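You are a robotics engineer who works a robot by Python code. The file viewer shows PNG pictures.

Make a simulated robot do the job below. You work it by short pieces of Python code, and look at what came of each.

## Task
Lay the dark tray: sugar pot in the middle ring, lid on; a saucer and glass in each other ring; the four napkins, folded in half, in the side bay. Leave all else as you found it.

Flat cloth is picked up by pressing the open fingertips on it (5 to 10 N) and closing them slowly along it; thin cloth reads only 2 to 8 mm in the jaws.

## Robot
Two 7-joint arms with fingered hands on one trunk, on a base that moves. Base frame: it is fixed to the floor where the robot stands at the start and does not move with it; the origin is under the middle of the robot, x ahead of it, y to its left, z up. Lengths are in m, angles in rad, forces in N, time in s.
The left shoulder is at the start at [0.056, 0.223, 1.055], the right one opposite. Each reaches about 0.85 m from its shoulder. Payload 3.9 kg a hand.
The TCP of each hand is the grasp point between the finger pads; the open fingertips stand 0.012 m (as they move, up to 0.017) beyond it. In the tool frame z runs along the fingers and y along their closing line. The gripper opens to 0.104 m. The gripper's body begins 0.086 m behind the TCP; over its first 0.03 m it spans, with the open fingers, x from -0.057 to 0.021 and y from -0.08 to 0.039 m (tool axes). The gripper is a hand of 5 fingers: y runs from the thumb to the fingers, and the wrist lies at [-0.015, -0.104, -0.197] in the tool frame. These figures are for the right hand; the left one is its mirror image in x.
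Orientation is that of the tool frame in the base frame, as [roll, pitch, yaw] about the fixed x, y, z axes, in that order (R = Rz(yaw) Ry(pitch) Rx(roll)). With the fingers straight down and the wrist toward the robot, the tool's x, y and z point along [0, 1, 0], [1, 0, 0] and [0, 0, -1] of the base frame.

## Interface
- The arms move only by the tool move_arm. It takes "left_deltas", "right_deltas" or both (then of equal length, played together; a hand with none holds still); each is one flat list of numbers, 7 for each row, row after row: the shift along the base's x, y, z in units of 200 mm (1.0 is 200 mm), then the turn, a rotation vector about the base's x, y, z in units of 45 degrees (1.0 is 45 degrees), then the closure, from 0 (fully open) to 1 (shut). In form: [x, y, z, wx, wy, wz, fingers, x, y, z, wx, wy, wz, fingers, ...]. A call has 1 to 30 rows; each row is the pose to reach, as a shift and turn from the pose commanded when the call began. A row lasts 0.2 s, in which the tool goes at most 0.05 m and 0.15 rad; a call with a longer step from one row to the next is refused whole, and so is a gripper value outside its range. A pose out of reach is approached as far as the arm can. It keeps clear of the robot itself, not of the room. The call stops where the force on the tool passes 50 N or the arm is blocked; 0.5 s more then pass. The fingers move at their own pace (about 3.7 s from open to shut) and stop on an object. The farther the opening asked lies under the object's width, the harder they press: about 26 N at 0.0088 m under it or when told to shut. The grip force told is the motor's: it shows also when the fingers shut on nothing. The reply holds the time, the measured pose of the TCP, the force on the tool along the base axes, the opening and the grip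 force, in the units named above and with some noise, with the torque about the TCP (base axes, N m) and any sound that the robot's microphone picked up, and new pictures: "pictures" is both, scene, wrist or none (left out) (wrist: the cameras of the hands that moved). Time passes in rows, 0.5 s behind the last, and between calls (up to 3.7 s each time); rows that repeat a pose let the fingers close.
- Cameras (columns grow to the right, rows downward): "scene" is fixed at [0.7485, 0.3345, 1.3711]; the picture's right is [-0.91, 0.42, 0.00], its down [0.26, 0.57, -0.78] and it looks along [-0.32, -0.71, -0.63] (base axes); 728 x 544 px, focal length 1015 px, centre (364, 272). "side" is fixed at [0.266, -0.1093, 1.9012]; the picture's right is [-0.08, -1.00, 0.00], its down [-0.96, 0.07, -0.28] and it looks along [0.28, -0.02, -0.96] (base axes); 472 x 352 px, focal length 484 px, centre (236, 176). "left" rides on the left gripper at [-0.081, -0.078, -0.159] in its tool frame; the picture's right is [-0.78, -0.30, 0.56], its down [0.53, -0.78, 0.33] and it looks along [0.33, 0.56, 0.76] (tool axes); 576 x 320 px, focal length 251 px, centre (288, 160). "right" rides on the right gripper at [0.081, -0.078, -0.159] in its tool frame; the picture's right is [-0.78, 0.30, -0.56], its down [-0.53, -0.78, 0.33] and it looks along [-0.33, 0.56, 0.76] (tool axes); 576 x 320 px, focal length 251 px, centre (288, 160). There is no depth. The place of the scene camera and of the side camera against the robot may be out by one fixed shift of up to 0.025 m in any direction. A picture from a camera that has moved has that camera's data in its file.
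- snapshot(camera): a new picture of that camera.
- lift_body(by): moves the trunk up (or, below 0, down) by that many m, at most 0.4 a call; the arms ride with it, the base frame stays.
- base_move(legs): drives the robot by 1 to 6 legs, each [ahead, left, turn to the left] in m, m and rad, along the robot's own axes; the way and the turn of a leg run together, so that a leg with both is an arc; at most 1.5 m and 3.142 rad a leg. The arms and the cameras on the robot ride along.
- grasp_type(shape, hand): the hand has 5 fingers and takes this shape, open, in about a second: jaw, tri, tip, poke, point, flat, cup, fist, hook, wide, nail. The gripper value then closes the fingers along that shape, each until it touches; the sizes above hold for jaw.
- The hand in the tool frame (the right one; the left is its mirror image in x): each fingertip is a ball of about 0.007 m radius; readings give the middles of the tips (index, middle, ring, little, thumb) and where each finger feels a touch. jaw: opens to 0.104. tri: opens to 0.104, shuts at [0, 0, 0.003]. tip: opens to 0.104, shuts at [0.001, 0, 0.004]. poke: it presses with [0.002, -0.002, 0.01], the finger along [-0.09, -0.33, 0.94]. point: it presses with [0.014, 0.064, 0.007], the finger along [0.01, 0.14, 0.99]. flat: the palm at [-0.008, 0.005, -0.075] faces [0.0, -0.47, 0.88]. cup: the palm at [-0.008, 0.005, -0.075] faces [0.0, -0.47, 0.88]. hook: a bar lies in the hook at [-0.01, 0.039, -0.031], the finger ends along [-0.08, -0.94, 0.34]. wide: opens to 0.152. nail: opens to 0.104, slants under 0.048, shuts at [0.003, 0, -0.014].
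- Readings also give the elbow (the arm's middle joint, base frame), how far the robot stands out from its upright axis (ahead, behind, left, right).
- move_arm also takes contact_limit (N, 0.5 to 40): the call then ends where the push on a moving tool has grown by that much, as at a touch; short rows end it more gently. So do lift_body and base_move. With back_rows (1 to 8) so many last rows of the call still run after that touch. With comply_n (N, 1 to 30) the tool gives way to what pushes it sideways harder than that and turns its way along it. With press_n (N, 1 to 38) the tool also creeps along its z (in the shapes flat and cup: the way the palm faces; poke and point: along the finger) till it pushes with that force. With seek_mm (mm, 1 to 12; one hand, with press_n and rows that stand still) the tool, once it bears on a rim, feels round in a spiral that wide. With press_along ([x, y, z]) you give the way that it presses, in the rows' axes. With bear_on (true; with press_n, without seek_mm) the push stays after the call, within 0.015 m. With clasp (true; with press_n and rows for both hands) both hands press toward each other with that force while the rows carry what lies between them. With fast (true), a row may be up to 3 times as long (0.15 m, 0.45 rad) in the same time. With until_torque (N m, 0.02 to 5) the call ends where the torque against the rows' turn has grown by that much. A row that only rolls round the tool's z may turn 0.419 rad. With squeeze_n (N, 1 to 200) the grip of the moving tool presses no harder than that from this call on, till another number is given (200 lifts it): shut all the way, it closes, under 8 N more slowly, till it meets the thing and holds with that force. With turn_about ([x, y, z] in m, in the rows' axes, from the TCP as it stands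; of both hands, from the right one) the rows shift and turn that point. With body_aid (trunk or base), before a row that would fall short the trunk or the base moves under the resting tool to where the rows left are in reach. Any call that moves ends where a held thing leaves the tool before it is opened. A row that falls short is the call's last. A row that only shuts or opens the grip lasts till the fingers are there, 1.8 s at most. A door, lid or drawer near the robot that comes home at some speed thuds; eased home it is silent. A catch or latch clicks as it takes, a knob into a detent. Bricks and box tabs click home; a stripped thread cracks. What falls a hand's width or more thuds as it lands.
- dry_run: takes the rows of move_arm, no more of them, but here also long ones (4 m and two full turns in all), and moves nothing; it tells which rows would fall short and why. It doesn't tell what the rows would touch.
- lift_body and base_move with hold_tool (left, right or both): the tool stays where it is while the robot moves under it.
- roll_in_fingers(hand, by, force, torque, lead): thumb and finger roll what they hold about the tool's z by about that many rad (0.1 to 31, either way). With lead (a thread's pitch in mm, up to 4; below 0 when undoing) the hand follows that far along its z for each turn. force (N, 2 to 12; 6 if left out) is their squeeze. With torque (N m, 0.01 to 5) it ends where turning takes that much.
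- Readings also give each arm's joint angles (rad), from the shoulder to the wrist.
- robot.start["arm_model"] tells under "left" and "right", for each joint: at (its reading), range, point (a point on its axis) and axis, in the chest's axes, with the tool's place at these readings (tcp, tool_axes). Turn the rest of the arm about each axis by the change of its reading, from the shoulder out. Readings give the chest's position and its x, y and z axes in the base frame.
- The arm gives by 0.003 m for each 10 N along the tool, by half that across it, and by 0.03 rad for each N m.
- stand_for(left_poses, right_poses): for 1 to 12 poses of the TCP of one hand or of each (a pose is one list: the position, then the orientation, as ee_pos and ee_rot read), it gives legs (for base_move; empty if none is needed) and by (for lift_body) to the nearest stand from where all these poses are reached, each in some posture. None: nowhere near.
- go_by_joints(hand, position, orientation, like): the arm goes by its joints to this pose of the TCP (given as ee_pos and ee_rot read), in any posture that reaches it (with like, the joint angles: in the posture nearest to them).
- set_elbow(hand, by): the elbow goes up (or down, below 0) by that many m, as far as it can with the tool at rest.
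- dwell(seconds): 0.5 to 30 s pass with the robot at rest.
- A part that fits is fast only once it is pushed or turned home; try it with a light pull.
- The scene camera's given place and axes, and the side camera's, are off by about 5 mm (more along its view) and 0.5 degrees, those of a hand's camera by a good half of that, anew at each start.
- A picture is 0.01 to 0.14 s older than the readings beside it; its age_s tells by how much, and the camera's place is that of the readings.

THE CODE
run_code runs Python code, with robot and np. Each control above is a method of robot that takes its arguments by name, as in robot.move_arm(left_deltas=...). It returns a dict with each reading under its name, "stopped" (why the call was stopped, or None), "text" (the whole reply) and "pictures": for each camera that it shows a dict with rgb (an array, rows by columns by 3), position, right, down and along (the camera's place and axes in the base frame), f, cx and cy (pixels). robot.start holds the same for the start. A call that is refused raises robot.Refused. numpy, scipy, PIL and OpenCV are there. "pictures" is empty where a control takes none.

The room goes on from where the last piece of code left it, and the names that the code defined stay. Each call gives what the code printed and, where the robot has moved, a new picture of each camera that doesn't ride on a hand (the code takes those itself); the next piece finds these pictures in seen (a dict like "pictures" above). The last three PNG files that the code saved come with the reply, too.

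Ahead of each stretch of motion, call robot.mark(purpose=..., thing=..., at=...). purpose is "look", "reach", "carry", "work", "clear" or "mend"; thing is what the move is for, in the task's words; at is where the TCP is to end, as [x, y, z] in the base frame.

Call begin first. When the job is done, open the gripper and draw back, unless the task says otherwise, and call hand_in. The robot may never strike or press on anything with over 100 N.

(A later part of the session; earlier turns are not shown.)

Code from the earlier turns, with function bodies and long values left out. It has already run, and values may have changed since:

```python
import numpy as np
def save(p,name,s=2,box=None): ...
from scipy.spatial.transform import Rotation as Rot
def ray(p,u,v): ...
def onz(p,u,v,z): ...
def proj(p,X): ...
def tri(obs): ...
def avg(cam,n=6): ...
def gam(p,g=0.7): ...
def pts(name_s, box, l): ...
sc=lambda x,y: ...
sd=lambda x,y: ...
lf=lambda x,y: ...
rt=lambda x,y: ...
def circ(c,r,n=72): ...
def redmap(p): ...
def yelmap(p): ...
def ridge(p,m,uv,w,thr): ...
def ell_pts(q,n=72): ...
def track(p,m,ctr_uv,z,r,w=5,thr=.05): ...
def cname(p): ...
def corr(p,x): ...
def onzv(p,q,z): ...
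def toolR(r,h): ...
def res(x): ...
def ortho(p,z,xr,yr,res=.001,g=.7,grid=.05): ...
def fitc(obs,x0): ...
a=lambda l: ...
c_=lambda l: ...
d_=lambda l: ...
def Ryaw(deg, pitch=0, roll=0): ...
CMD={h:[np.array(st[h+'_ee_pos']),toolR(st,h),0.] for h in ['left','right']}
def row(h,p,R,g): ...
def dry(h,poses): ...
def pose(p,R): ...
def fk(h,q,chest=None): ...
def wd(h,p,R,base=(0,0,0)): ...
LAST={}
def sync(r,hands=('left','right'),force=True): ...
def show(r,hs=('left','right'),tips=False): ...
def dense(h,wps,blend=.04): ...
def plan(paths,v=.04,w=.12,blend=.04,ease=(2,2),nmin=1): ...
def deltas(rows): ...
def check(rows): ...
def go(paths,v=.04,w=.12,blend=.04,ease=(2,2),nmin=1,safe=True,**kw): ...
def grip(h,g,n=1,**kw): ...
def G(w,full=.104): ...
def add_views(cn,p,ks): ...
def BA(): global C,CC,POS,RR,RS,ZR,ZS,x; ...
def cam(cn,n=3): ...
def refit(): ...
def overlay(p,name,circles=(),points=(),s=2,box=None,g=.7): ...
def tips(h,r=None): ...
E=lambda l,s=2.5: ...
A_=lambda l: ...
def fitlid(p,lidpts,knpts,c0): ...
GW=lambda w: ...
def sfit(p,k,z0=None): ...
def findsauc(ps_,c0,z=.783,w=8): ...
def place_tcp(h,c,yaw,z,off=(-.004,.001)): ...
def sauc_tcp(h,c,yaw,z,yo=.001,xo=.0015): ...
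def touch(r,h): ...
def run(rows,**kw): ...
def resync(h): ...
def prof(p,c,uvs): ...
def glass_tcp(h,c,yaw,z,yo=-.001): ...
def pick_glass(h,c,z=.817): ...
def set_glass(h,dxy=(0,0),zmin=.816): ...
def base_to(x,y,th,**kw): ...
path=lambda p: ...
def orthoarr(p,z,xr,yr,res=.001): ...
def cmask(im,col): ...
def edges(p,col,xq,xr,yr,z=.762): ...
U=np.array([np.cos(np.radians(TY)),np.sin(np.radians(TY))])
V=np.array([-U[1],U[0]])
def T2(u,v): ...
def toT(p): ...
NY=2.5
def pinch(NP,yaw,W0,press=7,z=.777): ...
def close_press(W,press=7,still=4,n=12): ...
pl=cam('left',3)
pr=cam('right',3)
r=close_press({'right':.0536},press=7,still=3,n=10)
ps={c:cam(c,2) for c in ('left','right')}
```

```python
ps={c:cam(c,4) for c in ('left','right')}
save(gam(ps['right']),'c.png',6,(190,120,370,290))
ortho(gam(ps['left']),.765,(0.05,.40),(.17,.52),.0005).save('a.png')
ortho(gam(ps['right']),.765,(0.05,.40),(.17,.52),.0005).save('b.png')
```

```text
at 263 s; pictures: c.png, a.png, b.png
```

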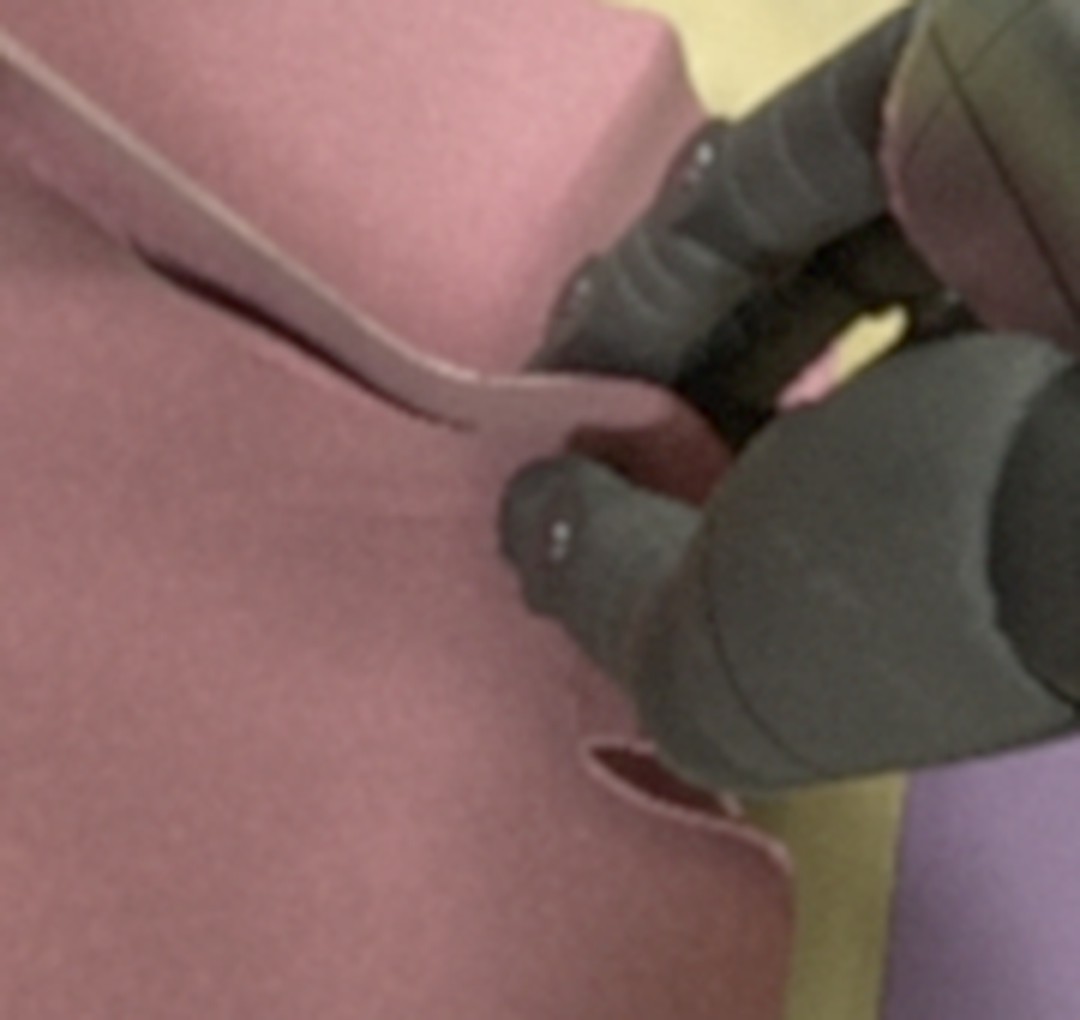

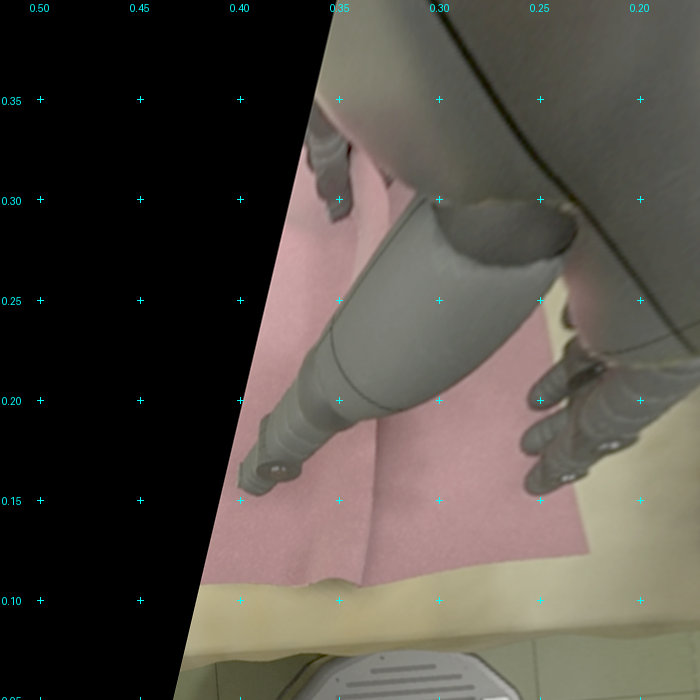

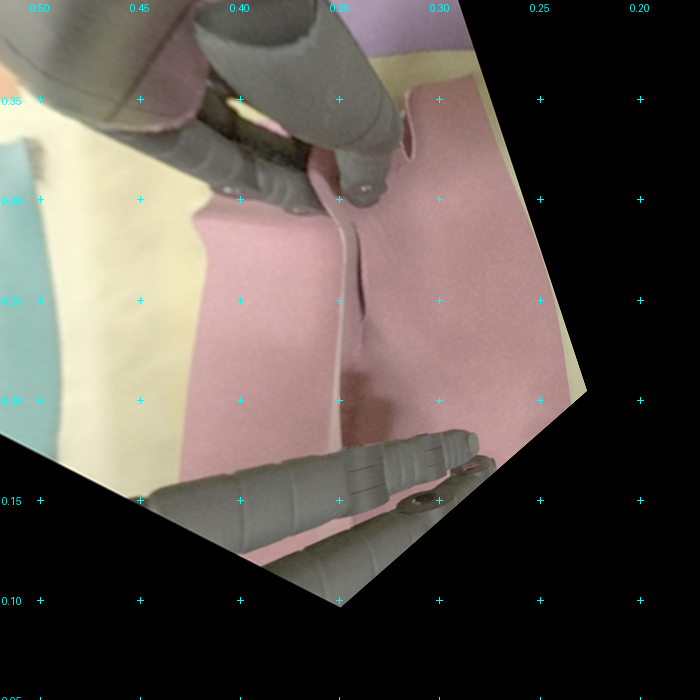

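```python
robot.mark(purpose='reach',thing='pink napkin',at=[.156,.340,.7725])
R=Ryaw(-88.5)
r=go({'left':[([.154,.339,.79],R,G(.06)),([.156,.340,.7725],R,G(.044))]},v=.02,ease=(1,3),blend=.01); show(r,('left',))
save(gam(cam('left',2)),'a.png',3,(180,100,440,320))
rows={'left':[(CMD['left'][0],CMD['left'][1],g) for g in list(np.linspace(G(.044),1,10)[1:])+[1]*2]}
r=run(rows,squeeze_n=200); show(r,tips=True)
save(gam(cam('left',2)),'b.png',3,(180,100,440,320))
save(gam(cam('right',2)),'c.png',2)
```

```text
t 266.4 stopped None
  left [0.1559, 0.3398, 0.7723] yaw -88.5 z [-0.002 -0.004 -1.   ] F [-0.3, 0.1, -0.1] w 0.0426 gf 0.1 elbow [-0.075, 0.615, 1.029]
  > right_touch: [[0.0067, 0.0124, 0.0121], -, -, -, -]
  > left joints allow a turn about the tool's z of: [3.316, -0.698]
t 269.9 stopped None
  left [0.156, 0.3394, 0.7734] yaw -88.5 z [ 0.    -0.006 -1.   ] F [0.0, -0.7, 3.0] w 0.0072 gf 26.1 elbow [-0.075, 0.615, 1.029]
   tips [[-0.0055, 0.0127, 0.0041], [0.0112, 0.0097, 0.0028], [0.0271, 0.0068, 0.0009], [0.0417, 0.009, -0.012], [0.0013, 0.0007, -0.0022]]
  right [0.3068, 0.3387, 0.772] yaw 92.1 z [-0.     0.014 -1.   ] F [4.4, 0.0, 10.0] w 0.0023 gf 25.6 elbow [0.253, -0.063, 0.984]
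   tips [[0.0099, 0.0107, 0.0041], [-0.011, 0.0054, 0.0019], [-0.0267, 0.0035, -0.0002], [-0.0434, 0.0048, -0.0115], [0.003, -0.0023, 0.0004]]
  > left_mean force: [-0.35, -0.08, 1.06]
  > right_mean force: [4.32, -0.13, 10.01]
  > right_touch: [[0.007, 0.0123, 0.0117], -, -, -, -]
  > left joints allow a turn about the tool's z of: [3.316, -0.698]
at 270 s; pictures: scene, side, a.png, b.png, c.png
```

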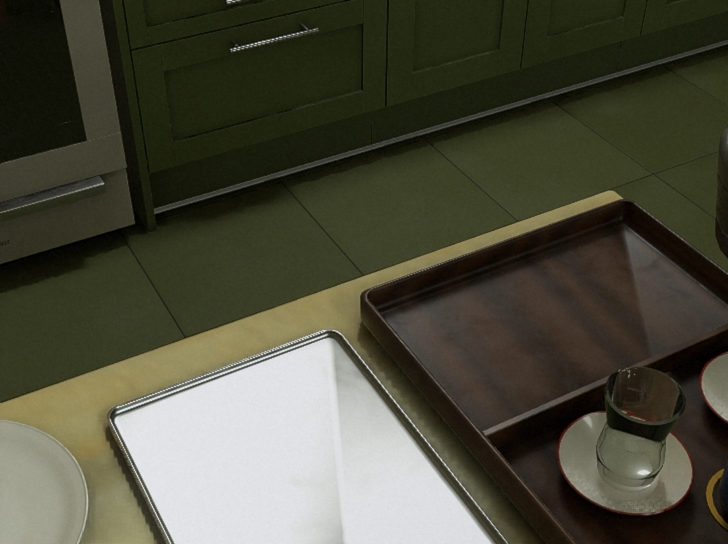

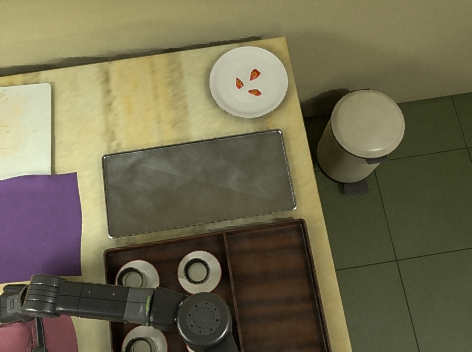

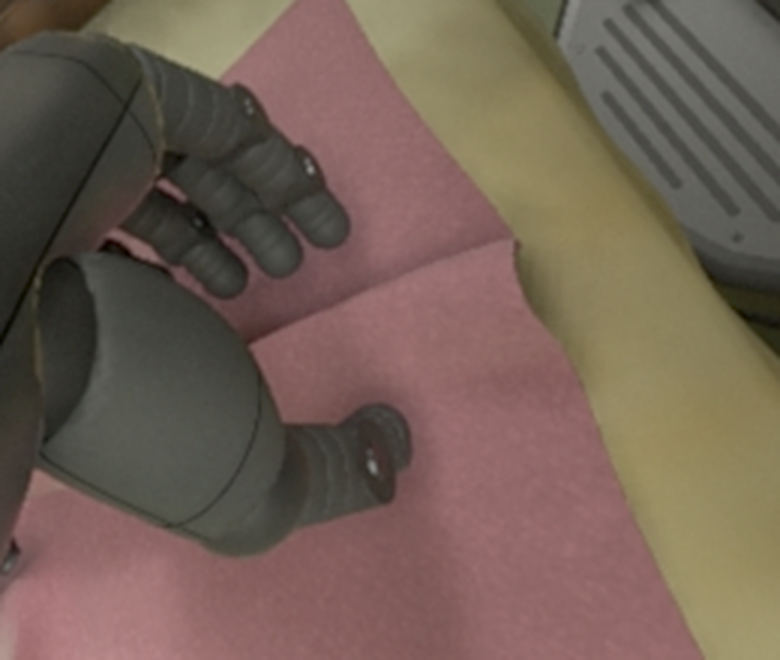

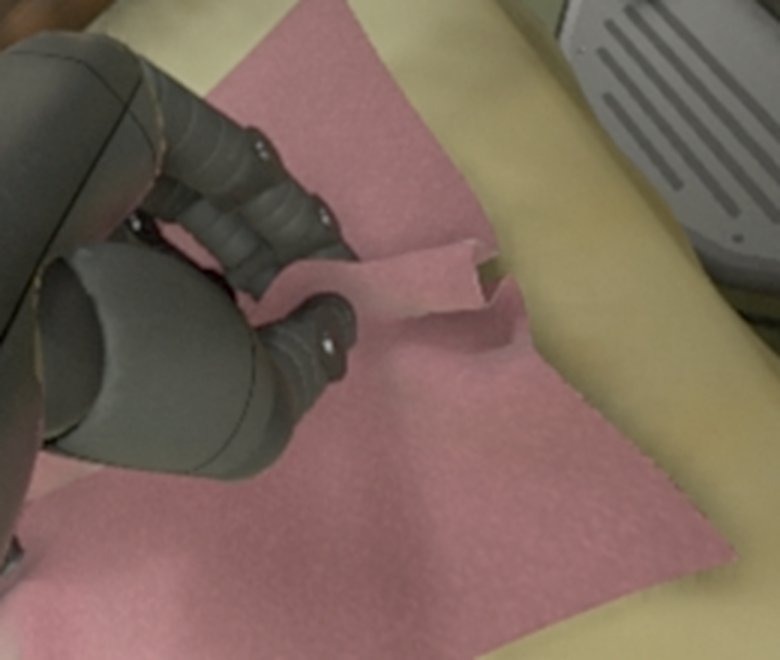

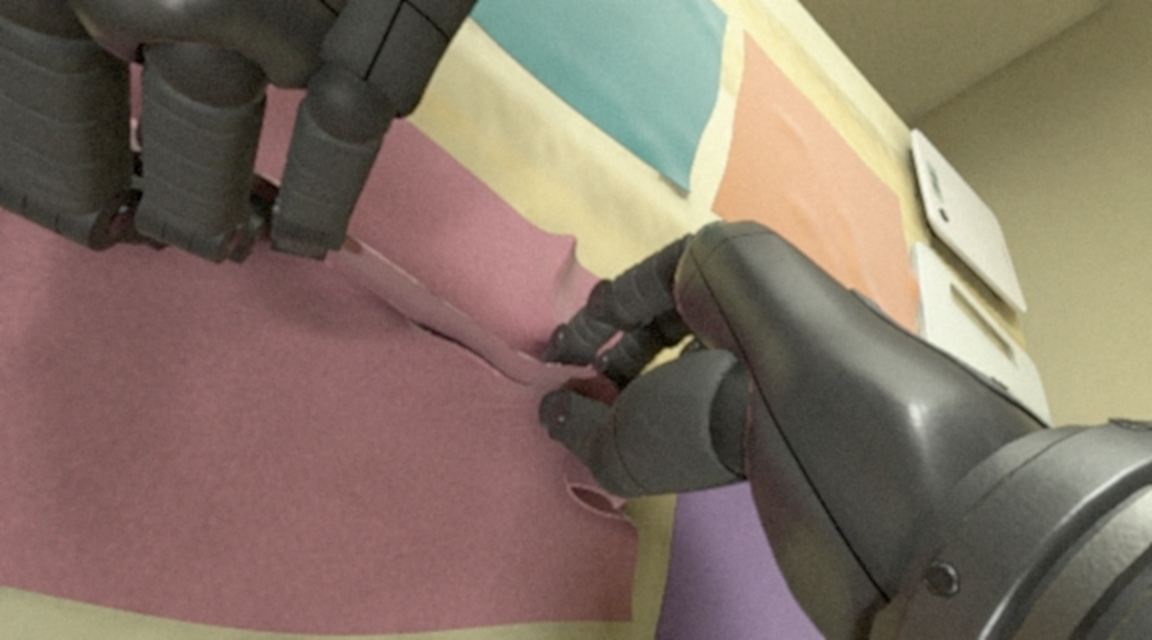

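```python
robot.mark(purpose='carry',thing='pink napkin',at=[.305,.339,.84])
pl=CMD['left'][0].copy(); pr=CMD['right'][0].copy()
r=go({'left':[([pl[0],pl[1],.84],None,1)],'right':[([.305,pr[1],.84],None,1)]},v=.014,ease=(3,1)); show(r,tips=True)
save(gam(cam('left',2)),'b.png',2)
save(gam(cam('right',2)),'c.png',2)
```

```text
t 271.8 stopped None
  left [0.1562, 0.3405, 0.8398] yaw -88.5 z [ 0.    -0.004 -1.   ] F [0.2, -0.1, -0.7] w 0.0061 gf 26.1 elbow [-0.081, 0.617, 1.044]
   tips [[-0.0041, 0.0124, 0.0038], [0.0112, 0.0097, 0.0028], [0.0268, 0.0062, 0.0017], [0.0433, 0.0083, -0.012], [0.0003, 0.0008, -0.0011]]
  right [0.3047, 0.3384, 0.835] yaw 92.4 z [-0.002  0.006 -1.   ] F [-0.2, -0.1, -1.0] w 0.0019 gf 26.0 elbow [0.259, -0.064, 1.016]
   tips [[0.0111, 0.0101, 0.0042], [-0.011, 0.0054, 0.0019], [-0.0267, 0.0035, -0.0002], [-0.0434, 0.0048, -0.0115], [0.0025, -0.001, -0.0001]]
  > left joints allow a turn about the tool's z of: [2.967, -0.524]
  > right joints allow a turn about the tool's z of: [1.571, -0.698]
at 272 s; pictures: scene, side, b.png, c.png
```

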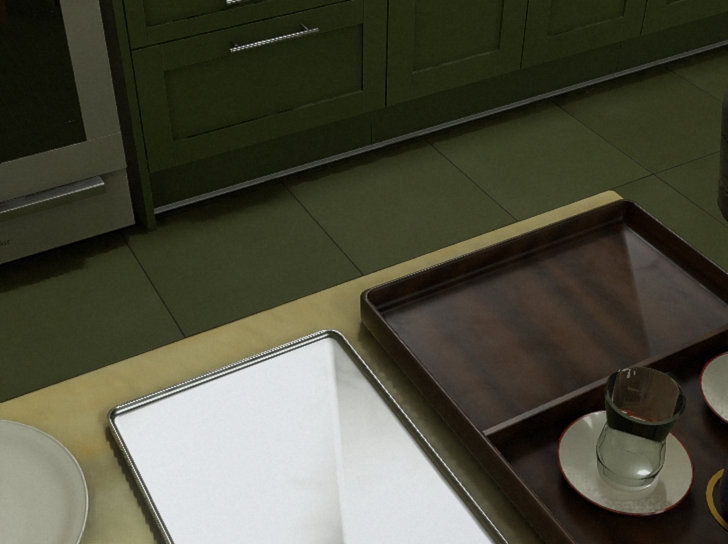

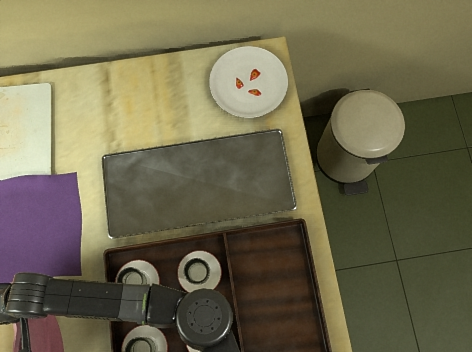

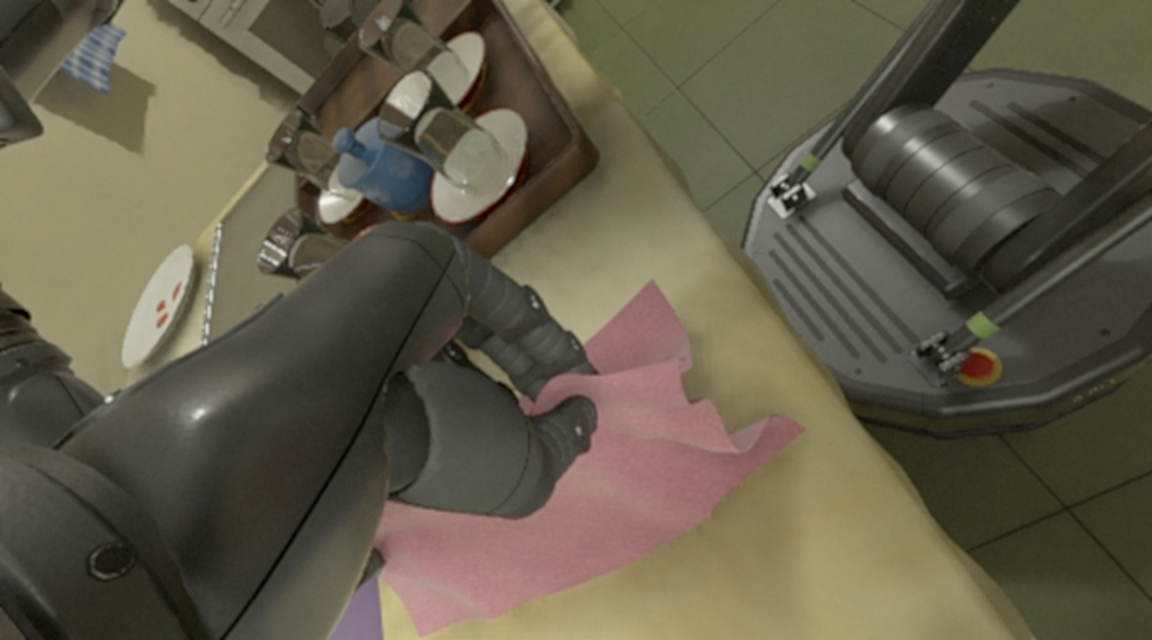

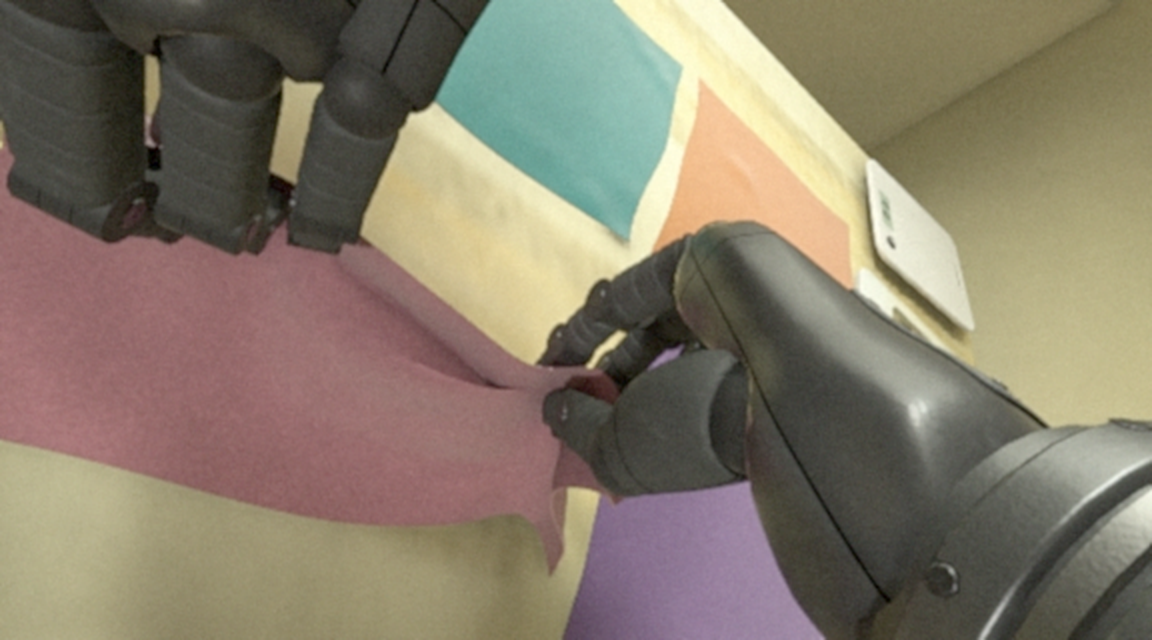

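```python
resync('left'); resync('right')
def RX(deg,R): # lean about the tray's u axis; deg>0 points the fingers toward +v
    return Rot.from_rotvec(np.r_[U[:2],0]*np.radians(deg)).as_matrix()@R
print(U,V,T2(0,-.23))
def T3(u,v,z): return np.r_[T2(u,v)[:2],z]
RL,RR=Ryaw(-85),Ryaw(95.5)
pl=CMD['left'][0]; pr=CMD['right'][0]
P={'left':[([pl[0],.335,.93],None,1),([.17,.22,.99],Ryaw(-87),1),(T3(-.0745,-.15,.985),RL,1)],
   'right':[([pr[0],.333,.93],None,1),([.319,.224,.99],Ryaw(93.5),1),(T3(.0745,-.15,.985),RR,1)]}
rows=plan(P,v=.03,blend=.06,ease=(2,3)); print(len(rows['left']),check(rows))
b=LAST['r']['robot x, y, heading']
for v,z,l in ((-.15,.985,0),(-.19,.88,10),(-.27,.78,20),(-.27,.78,0)):
    print(v,z,l,wd('left',T3(-.0745,v,z),RX(l,RL),b),wd('right',T3(.0745,v,z),RX(l,RR),b))
P2={h:P[h]+[(T3(s*.0745,-.19,.88),RX(10,R),1),(T3(s*.0745,-.27,.78),RX(20,R),1)] for h,s,R in (('left',-1,RL),('right',1,RR))}
rows2=plan(P2,v=.04,blend=.06,ease=(1,1)); print(len(rows2['left']),check(rows2))
```

```text
[0.99684849 0.07932904] [-0.07932904  0.99684849] [ 0.30342947 -0.20649424]
22 (22, ['every row is in reach'])
-0.15 0.985 0 0.465 0.472
-0.19 0.88 10 0.508 0.476
-0.27 0.78 20 0.61 0.54
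-0.27 0.78 0 0.549 0.501
21 (21, ['left hand would fall short: row 19, 20, 21 (row 19: joint 2 at its end (1 is at the shoulder); short by 0.031 m and 0.035 rad; no clear posture reaches the last pose from here; it does with the base -0.141 m ahead and -0.141 to the left and the trunk moved by -0.15; with body_aid the robot looks for a place from which the rows are in reach)'])
at 272 s; pictures: scene, side
```

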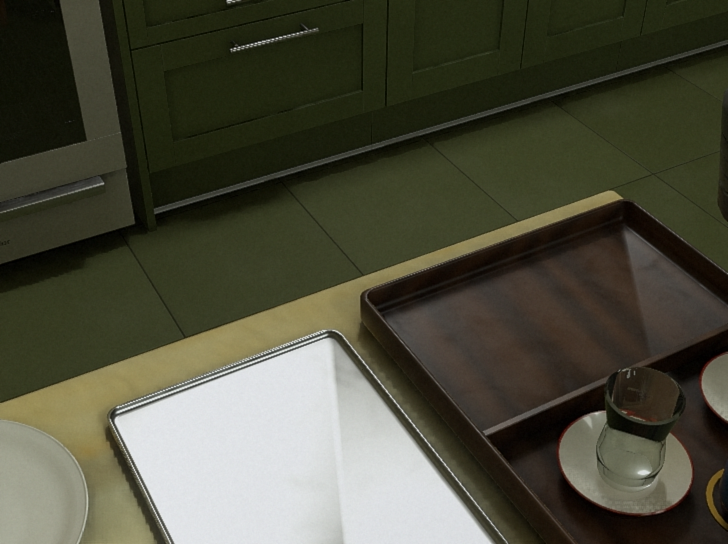

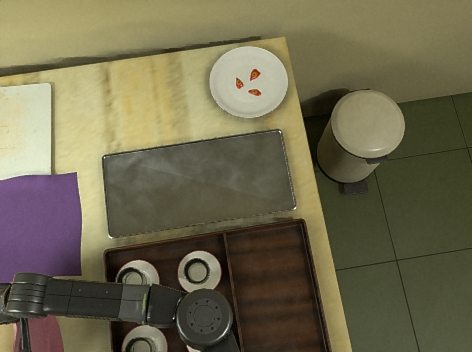

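```python
robot.mark(purpose='carry',thing='pink napkin',at=T3(.0745,-.15,.99).tolist())
P={'left':[([pl[0],.335,.93],None,1),([.17,.22,.995],Ryaw(-87),1),(T3(-.0745,.0,.995),RL,1)],
   'right':[([pr[0],.333,.93],None,1),([.319,.224,.995],Ryaw(93.5),1),(T3(.0745,.0,.995),RR,1)]}
r=go(P,v=.03,blend=.06,ease=(2,3)); show(r)
save(gam(cam('left',1)),'b.png',2)
if not r['stopped']:
    b=np.array(r['robot x, y, heading']); d=-.15*V
    r=base_to(b[0]+d[0],b[1]+d[1],b[2]); show(r)
    save(gam(cam('scene',2)),'a.png',2)
    save(gam(cam('left',2)),'b.png',2)
    save(gam(cam('right',2)),'c.png',2)
```

```text
t 276.5 stopped None
  left [0.211, 0.0164, 0.9953] yaw -85.1 z [-0.     0.006 -1.   ] F [0.2, 0.0, -0.3] w 0.0061 gf 25.8 elbow [0.222, 0.396, 1.066]
  right [0.3598, 0.0286, 0.9946] yaw 95.6 z [-0.003  0.005 -1.   ] F [-0.1, 0.3, -0.5] w 0.0019 gf 25.3 elbow [0.233, -0.314, 1.083]
  > left joints allow a turn about the tool's z of: [2.967, -2.967]
  > right joints allow a turn about the tool's z of: [1.745, -2.094]
base [-0.1173, -0.0846, 0.076] None
t 279.6 stopped None
  left [0.2219, -0.1301, 0.995] yaw -85.2 z [-0.     0.006 -1.   ] F [0.1, -0.1, -0.4] w 0.0061 gf 25.7 elbow [0.233, 0.25, 1.066]
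  right [0.3707, -0.1182, 0.995] yaw 95.6 z [-0.  0. -1.] F [-0.5, -0.2, -0.8] w 0.0019 gf 26.3 elbow [0.244, -0.459, 1.084]
at 283 s; pictures: scene, side, a.png, b.png, c.png
```

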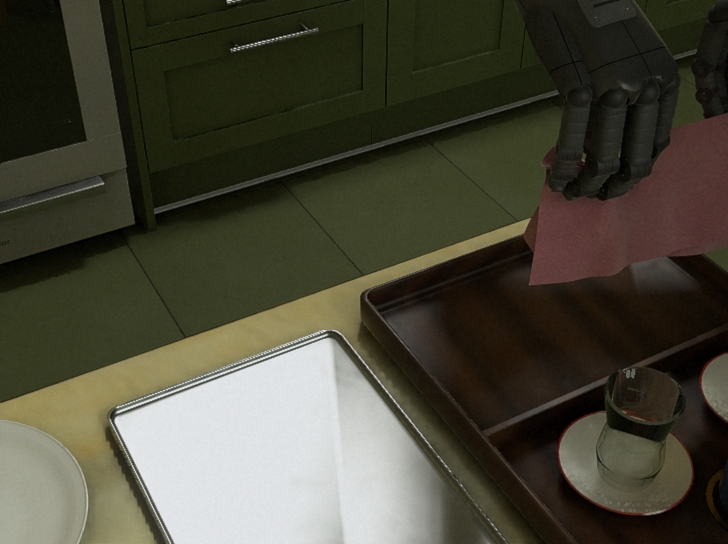

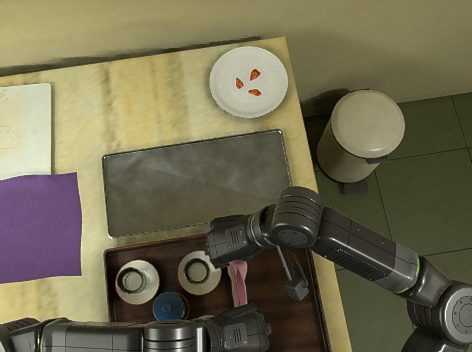

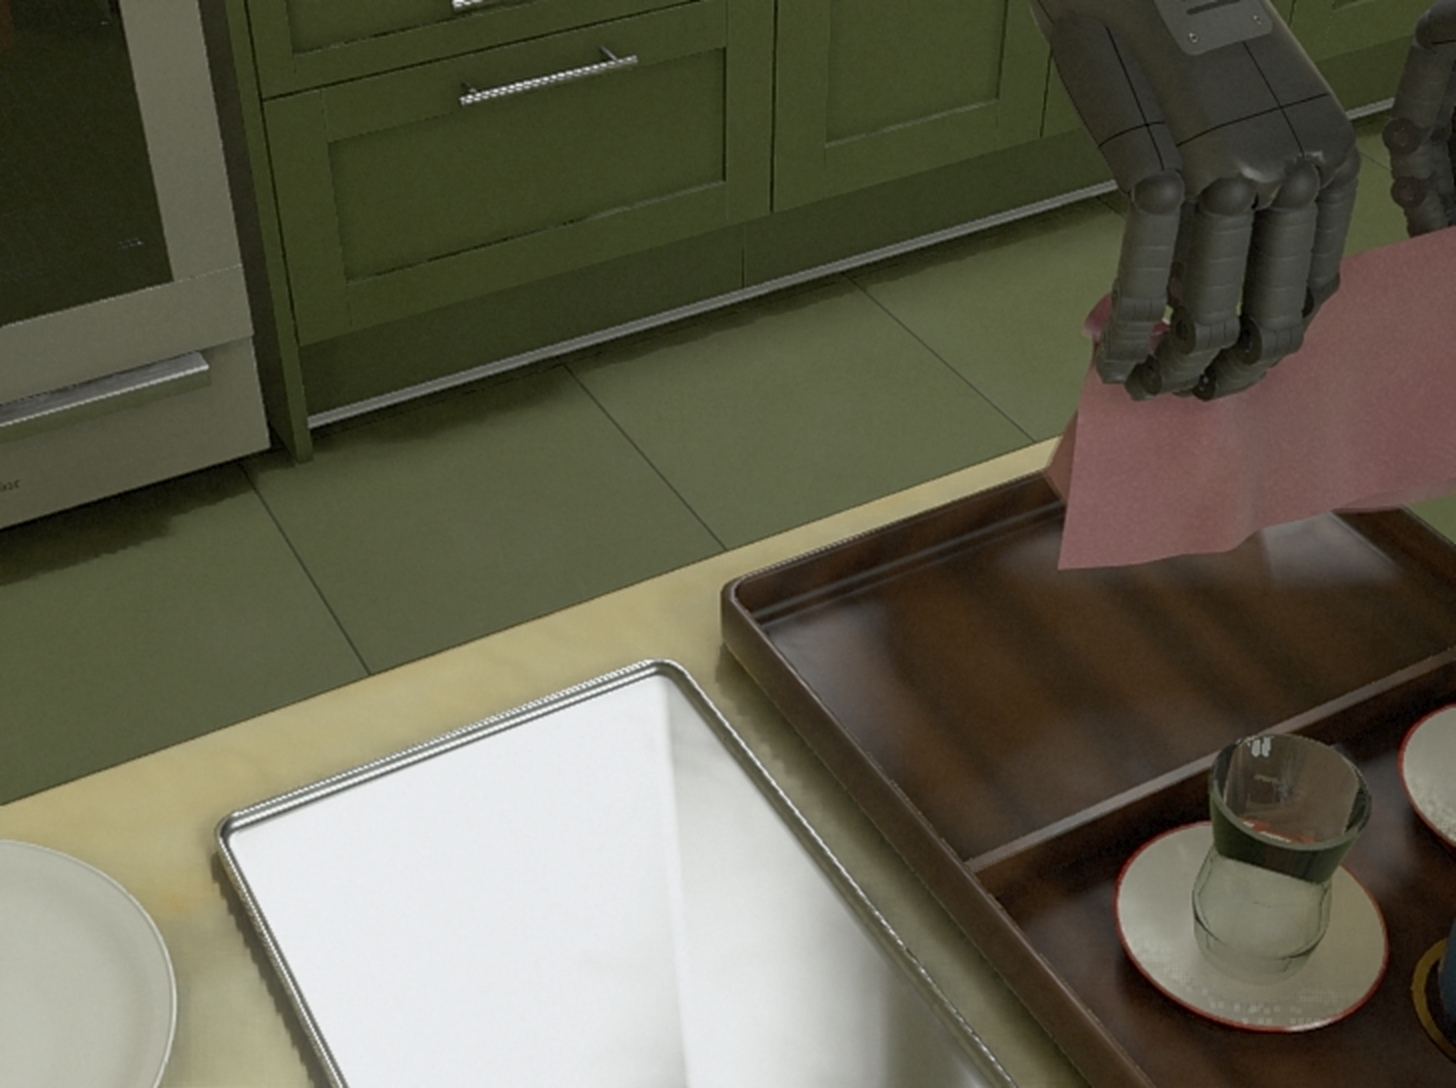

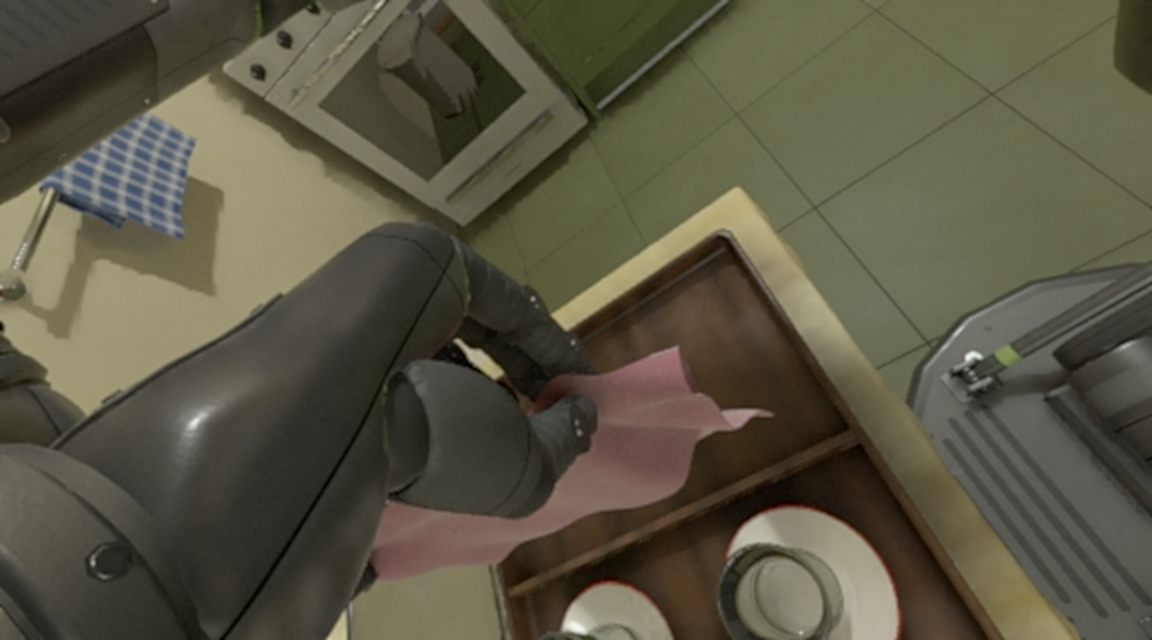

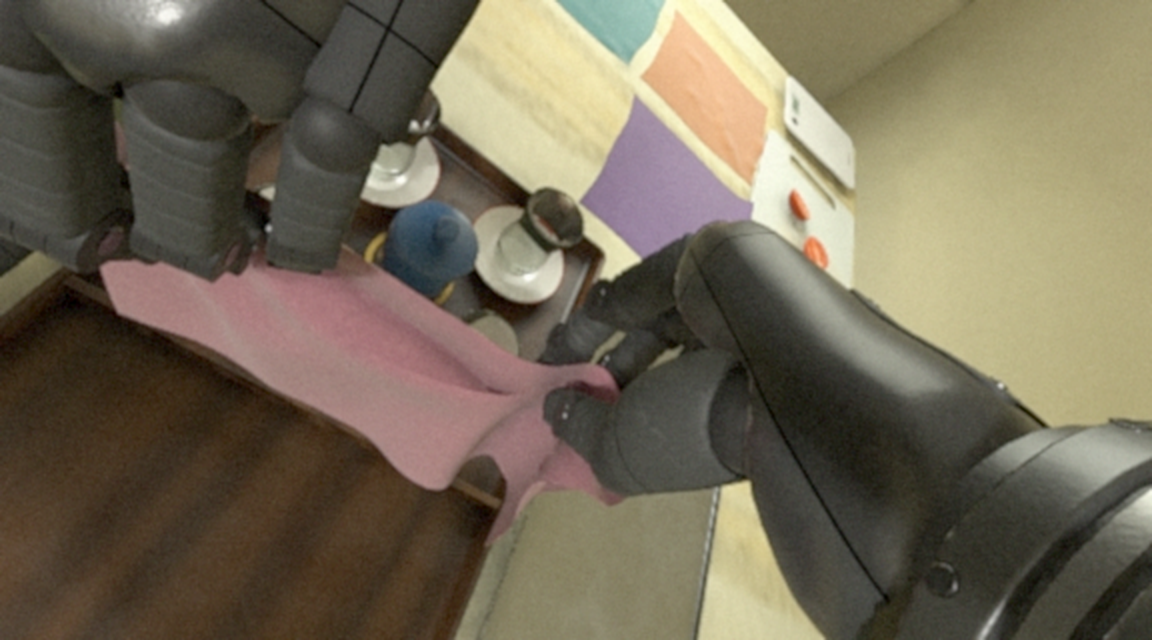

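```python
def ray(p,px):
    d=np.array(p['along'])+np.array(p['right'])*(px[0]-p['cx'])/p['f']+np.array(p['down'])*(px[1]-p['cy'])/p['f']
    return np.array(p['position']),d
def onv(p,px,v):
    o,d=ray(p,px); t=(v-toT(o[:2])[1])/(d[:2]@V); q=o+t*d; return np.r_[toT(q[:2]),q[2]].round(4)
s=cam('scene',1)
print(toT(CMD['left'][0][:2]),toT(CMD['right'][0][:2]))
for px in ((530,285),(610,274),(665,256),(727,248),(523,236),(727,115),(672,131)):
    print(px,[onv(s,px,v) for v in (-.125,-.14,-.16)])
def laypath(L,zf=.765,v0=-.16,v1=-.268,lean=20,du=.0745):
    P={}
    for h,sg,R in (('left',-1,RL),('right',1,RR)):
        l=L[h]; z0=zf+l
        P[h]=[(T3(sg*du,v0,z0+.012),RX(lean*.6,R),1),(T3(sg*du,v0-.035,z0-.018),RX(lean*.85,R),1),(T3(sg*du,v1+.02,zf+.04),RX(lean,R),1),(T3(sg*du,v1,zf+.019),RX(lean,R),1)]
    return P
rows=plan(laypath({'left':.1,'right':.09}),v=.016,blend=.02,ease=(2,3)); print(len(rows['left']),check(rows))
```

```text
[-0.07521225 -0.14737886] [ 0.07406282 -0.14732053]
(530, 285) [array([ 0.1364, -0.125 ,  0.9391]), array([ 0.1234, -0.14  ,  0.9231]), array([ 0.106 , -0.16  ,  0.9017])]
(610, 274) [array([ 0.0656, -0.125 ,  0.9211]), array([ 0.0499, -0.14  ,  0.9043]), array([ 0.0289, -0.16  ,  0.882 ])]
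(665, 256) [array([ 0.0147, -0.125 ,  0.918 ]), array([-0.003 , -0.14  ,  0.9011]), array([-0.0265, -0.16  ,  0.8787])]
(727, 248) [array([-0.0505, -0.125 ,  0.9013]), array([-0.0706, -0.14  ,  0.8838]), array([-0.0974, -0.16  ,  0.8605])]
(523, 236) [array([ 0.1476, -0.125 ,  0.9834]), array([ 0.135 , -0.14  ,  0.9691]), array([ 0.1182, -0.16  ,  0.9499])]
(727, 115) [array([-0.0121, -0.125 ,  1.0261]), array([-0.0308, -0.14  ,  1.0133]), array([-0.0556, -0.16  ,  0.9963])]
(672, 131) [array([ 0.036 , -0.125 ,  1.0276]), array([ 0.0192, -0.14  ,  1.0149]), array([-0.0032, -0.16  ,  0.998 ])]
19 (19, ['every row is in reach'])
at 283 s; pictures: scene, side
```

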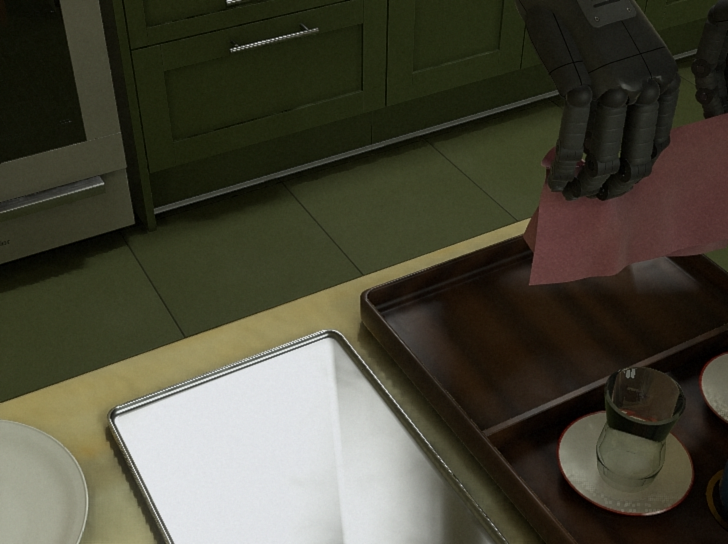

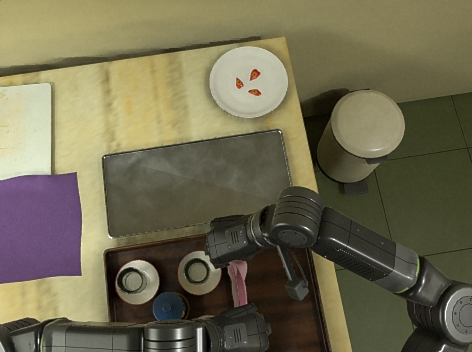

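```python
robot.mark(purpose='carry',thing='pink napkin',at=T3(.0745,-.268,.784).tolist())
P=laypath({'left':.105,'right':.092})
rows=plan(P,v=.016,blend=.02,ease=(2,3))
k=12
r=run({h:l[:k] for h,l in rows.items()}); show(r)
print(toT(CMD['left'][0][:2]),toT(CMD['right'][0][:2]))
save(gam(cam('scene',2)),'a.png',3,(340,100,728,450))
save(gam(cam('left',2)),'b.png',2)
save(gam(cam('right',2)),'c.png',2)
```

```text
t 286.1 stopped None
  left [0.2272, -0.1872, 0.8428] yaw -84.9 z [-0.024  0.303 -0.953] F [0.6, -0.1, -0.2] w 0.0061 gf 26.3 elbow [0.249, 0.155, 1.021]
  right [0.3752, -0.1688, 0.837] yaw 95.6 z [-0.024  0.293 -0.956] F [-0.6, 0.0, -0.6] w 0.0019 gf 26.1 elbow [0.181, -0.528, 0.973]
  > left joints allow a turn about the tool's z of: [1.571, -1.745]
  > right joints allow a turn about the tool's z of: [1.745, -2.443]
[-0.0745     -0.20538929] [ 0.0745     -0.19883976]
at 286 s; pictures: scene, side, a.png, b.png, c.png
```

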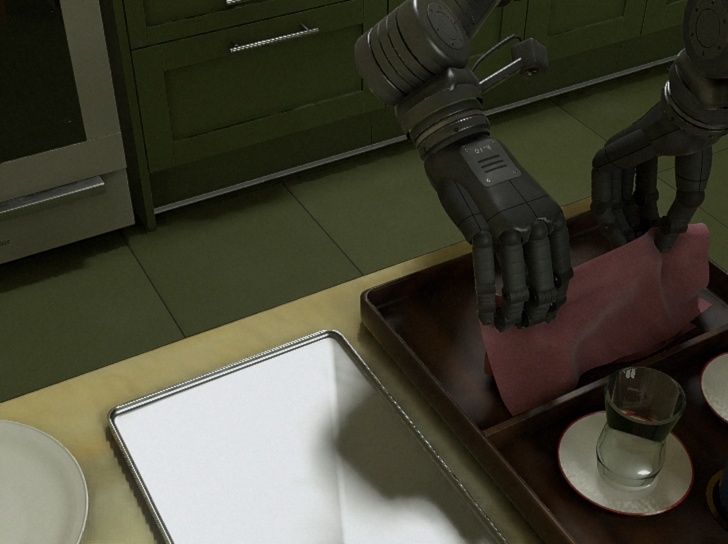

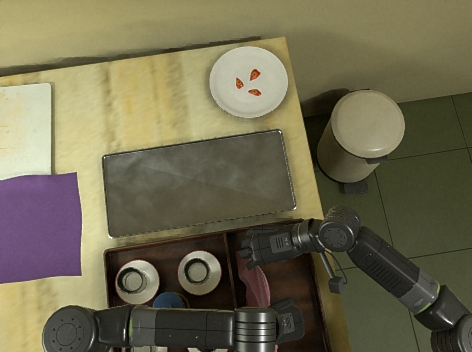

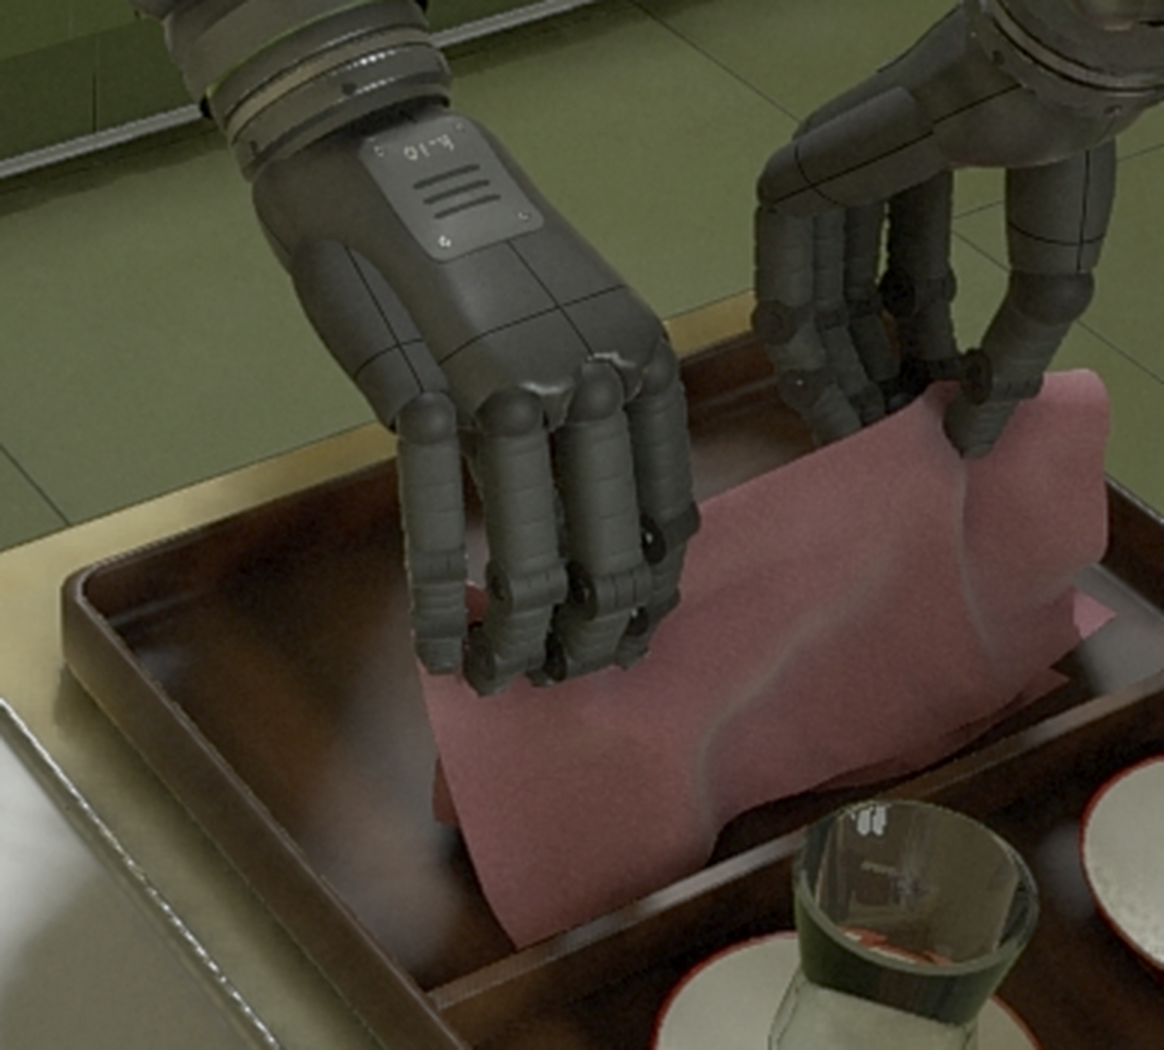

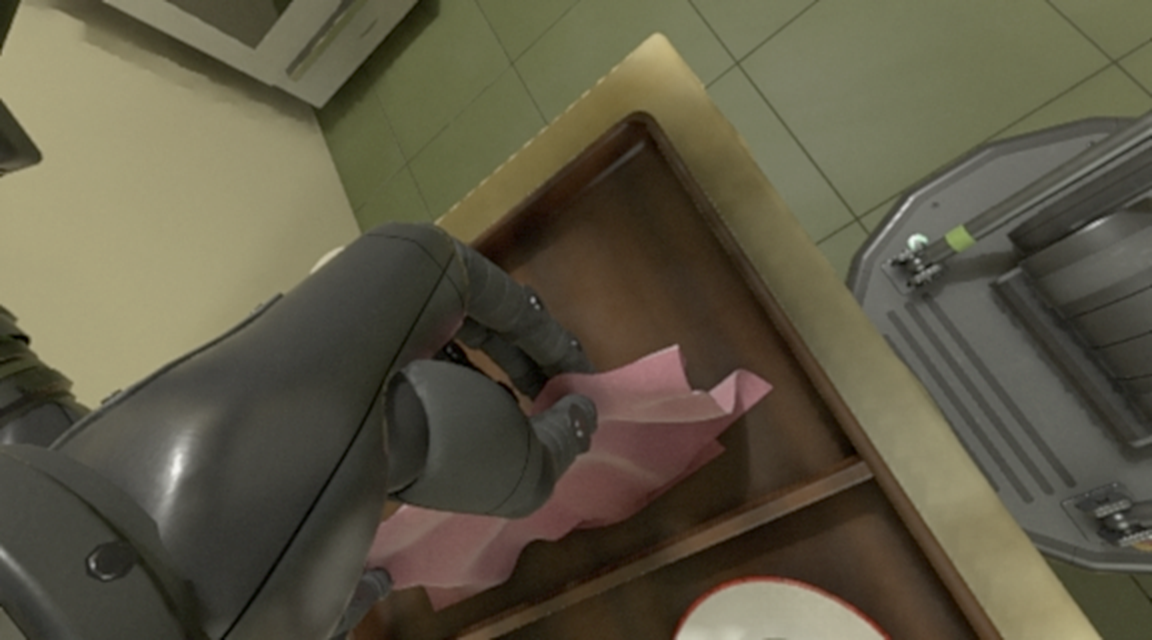

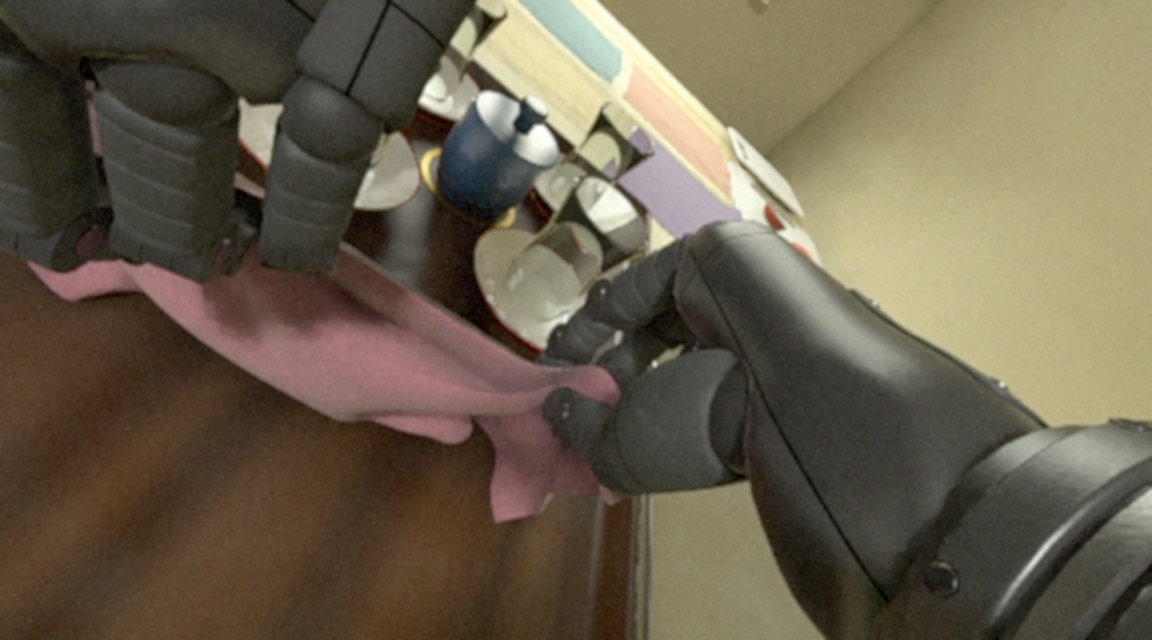

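```python
P={h:[(T3(sg*.0755,-.25,.818),RX(20,R),1),(T3(sg*.076,-.274,.786),RX(20,R),1)] for h,sg,R in (('left',-1,RL),('right',1,RR))}
r=go(P,v=.013,blend=.02,ease=(1,3)); show(r)
save(gam(cam('scene',2)),'a.png',3,(340,100,728,450))
save(gam(cam('left',2)),'b.png',2)
save(gam(cam('right',2)),'c.png',2)
```

```text
t 288.8 stopped None
  left [0.231, -0.2557, 0.7863] yaw -84.9 z [-0.027  0.341 -0.94 ] F [2.0, 0.3, -0.1] w 0.0061 gf 26.1 elbow [0.241, 0.082, 1.006]
  right [0.3819, -0.2438, 0.7863] yaw 95.5 z [-0.03   0.337 -0.941] F [-2.1, 0.0, -0.4] w 0.0019 gf 26.3 elbow [0.146, -0.552, 0.96]
  > left joints allow a turn about the tool's z of: [0.873, -1.047]
  > right joints allow a turn about the tool's z of: [0.873, -2.094]
at 290 s; pictures: scene, side, a.png, b.png, c.png
```

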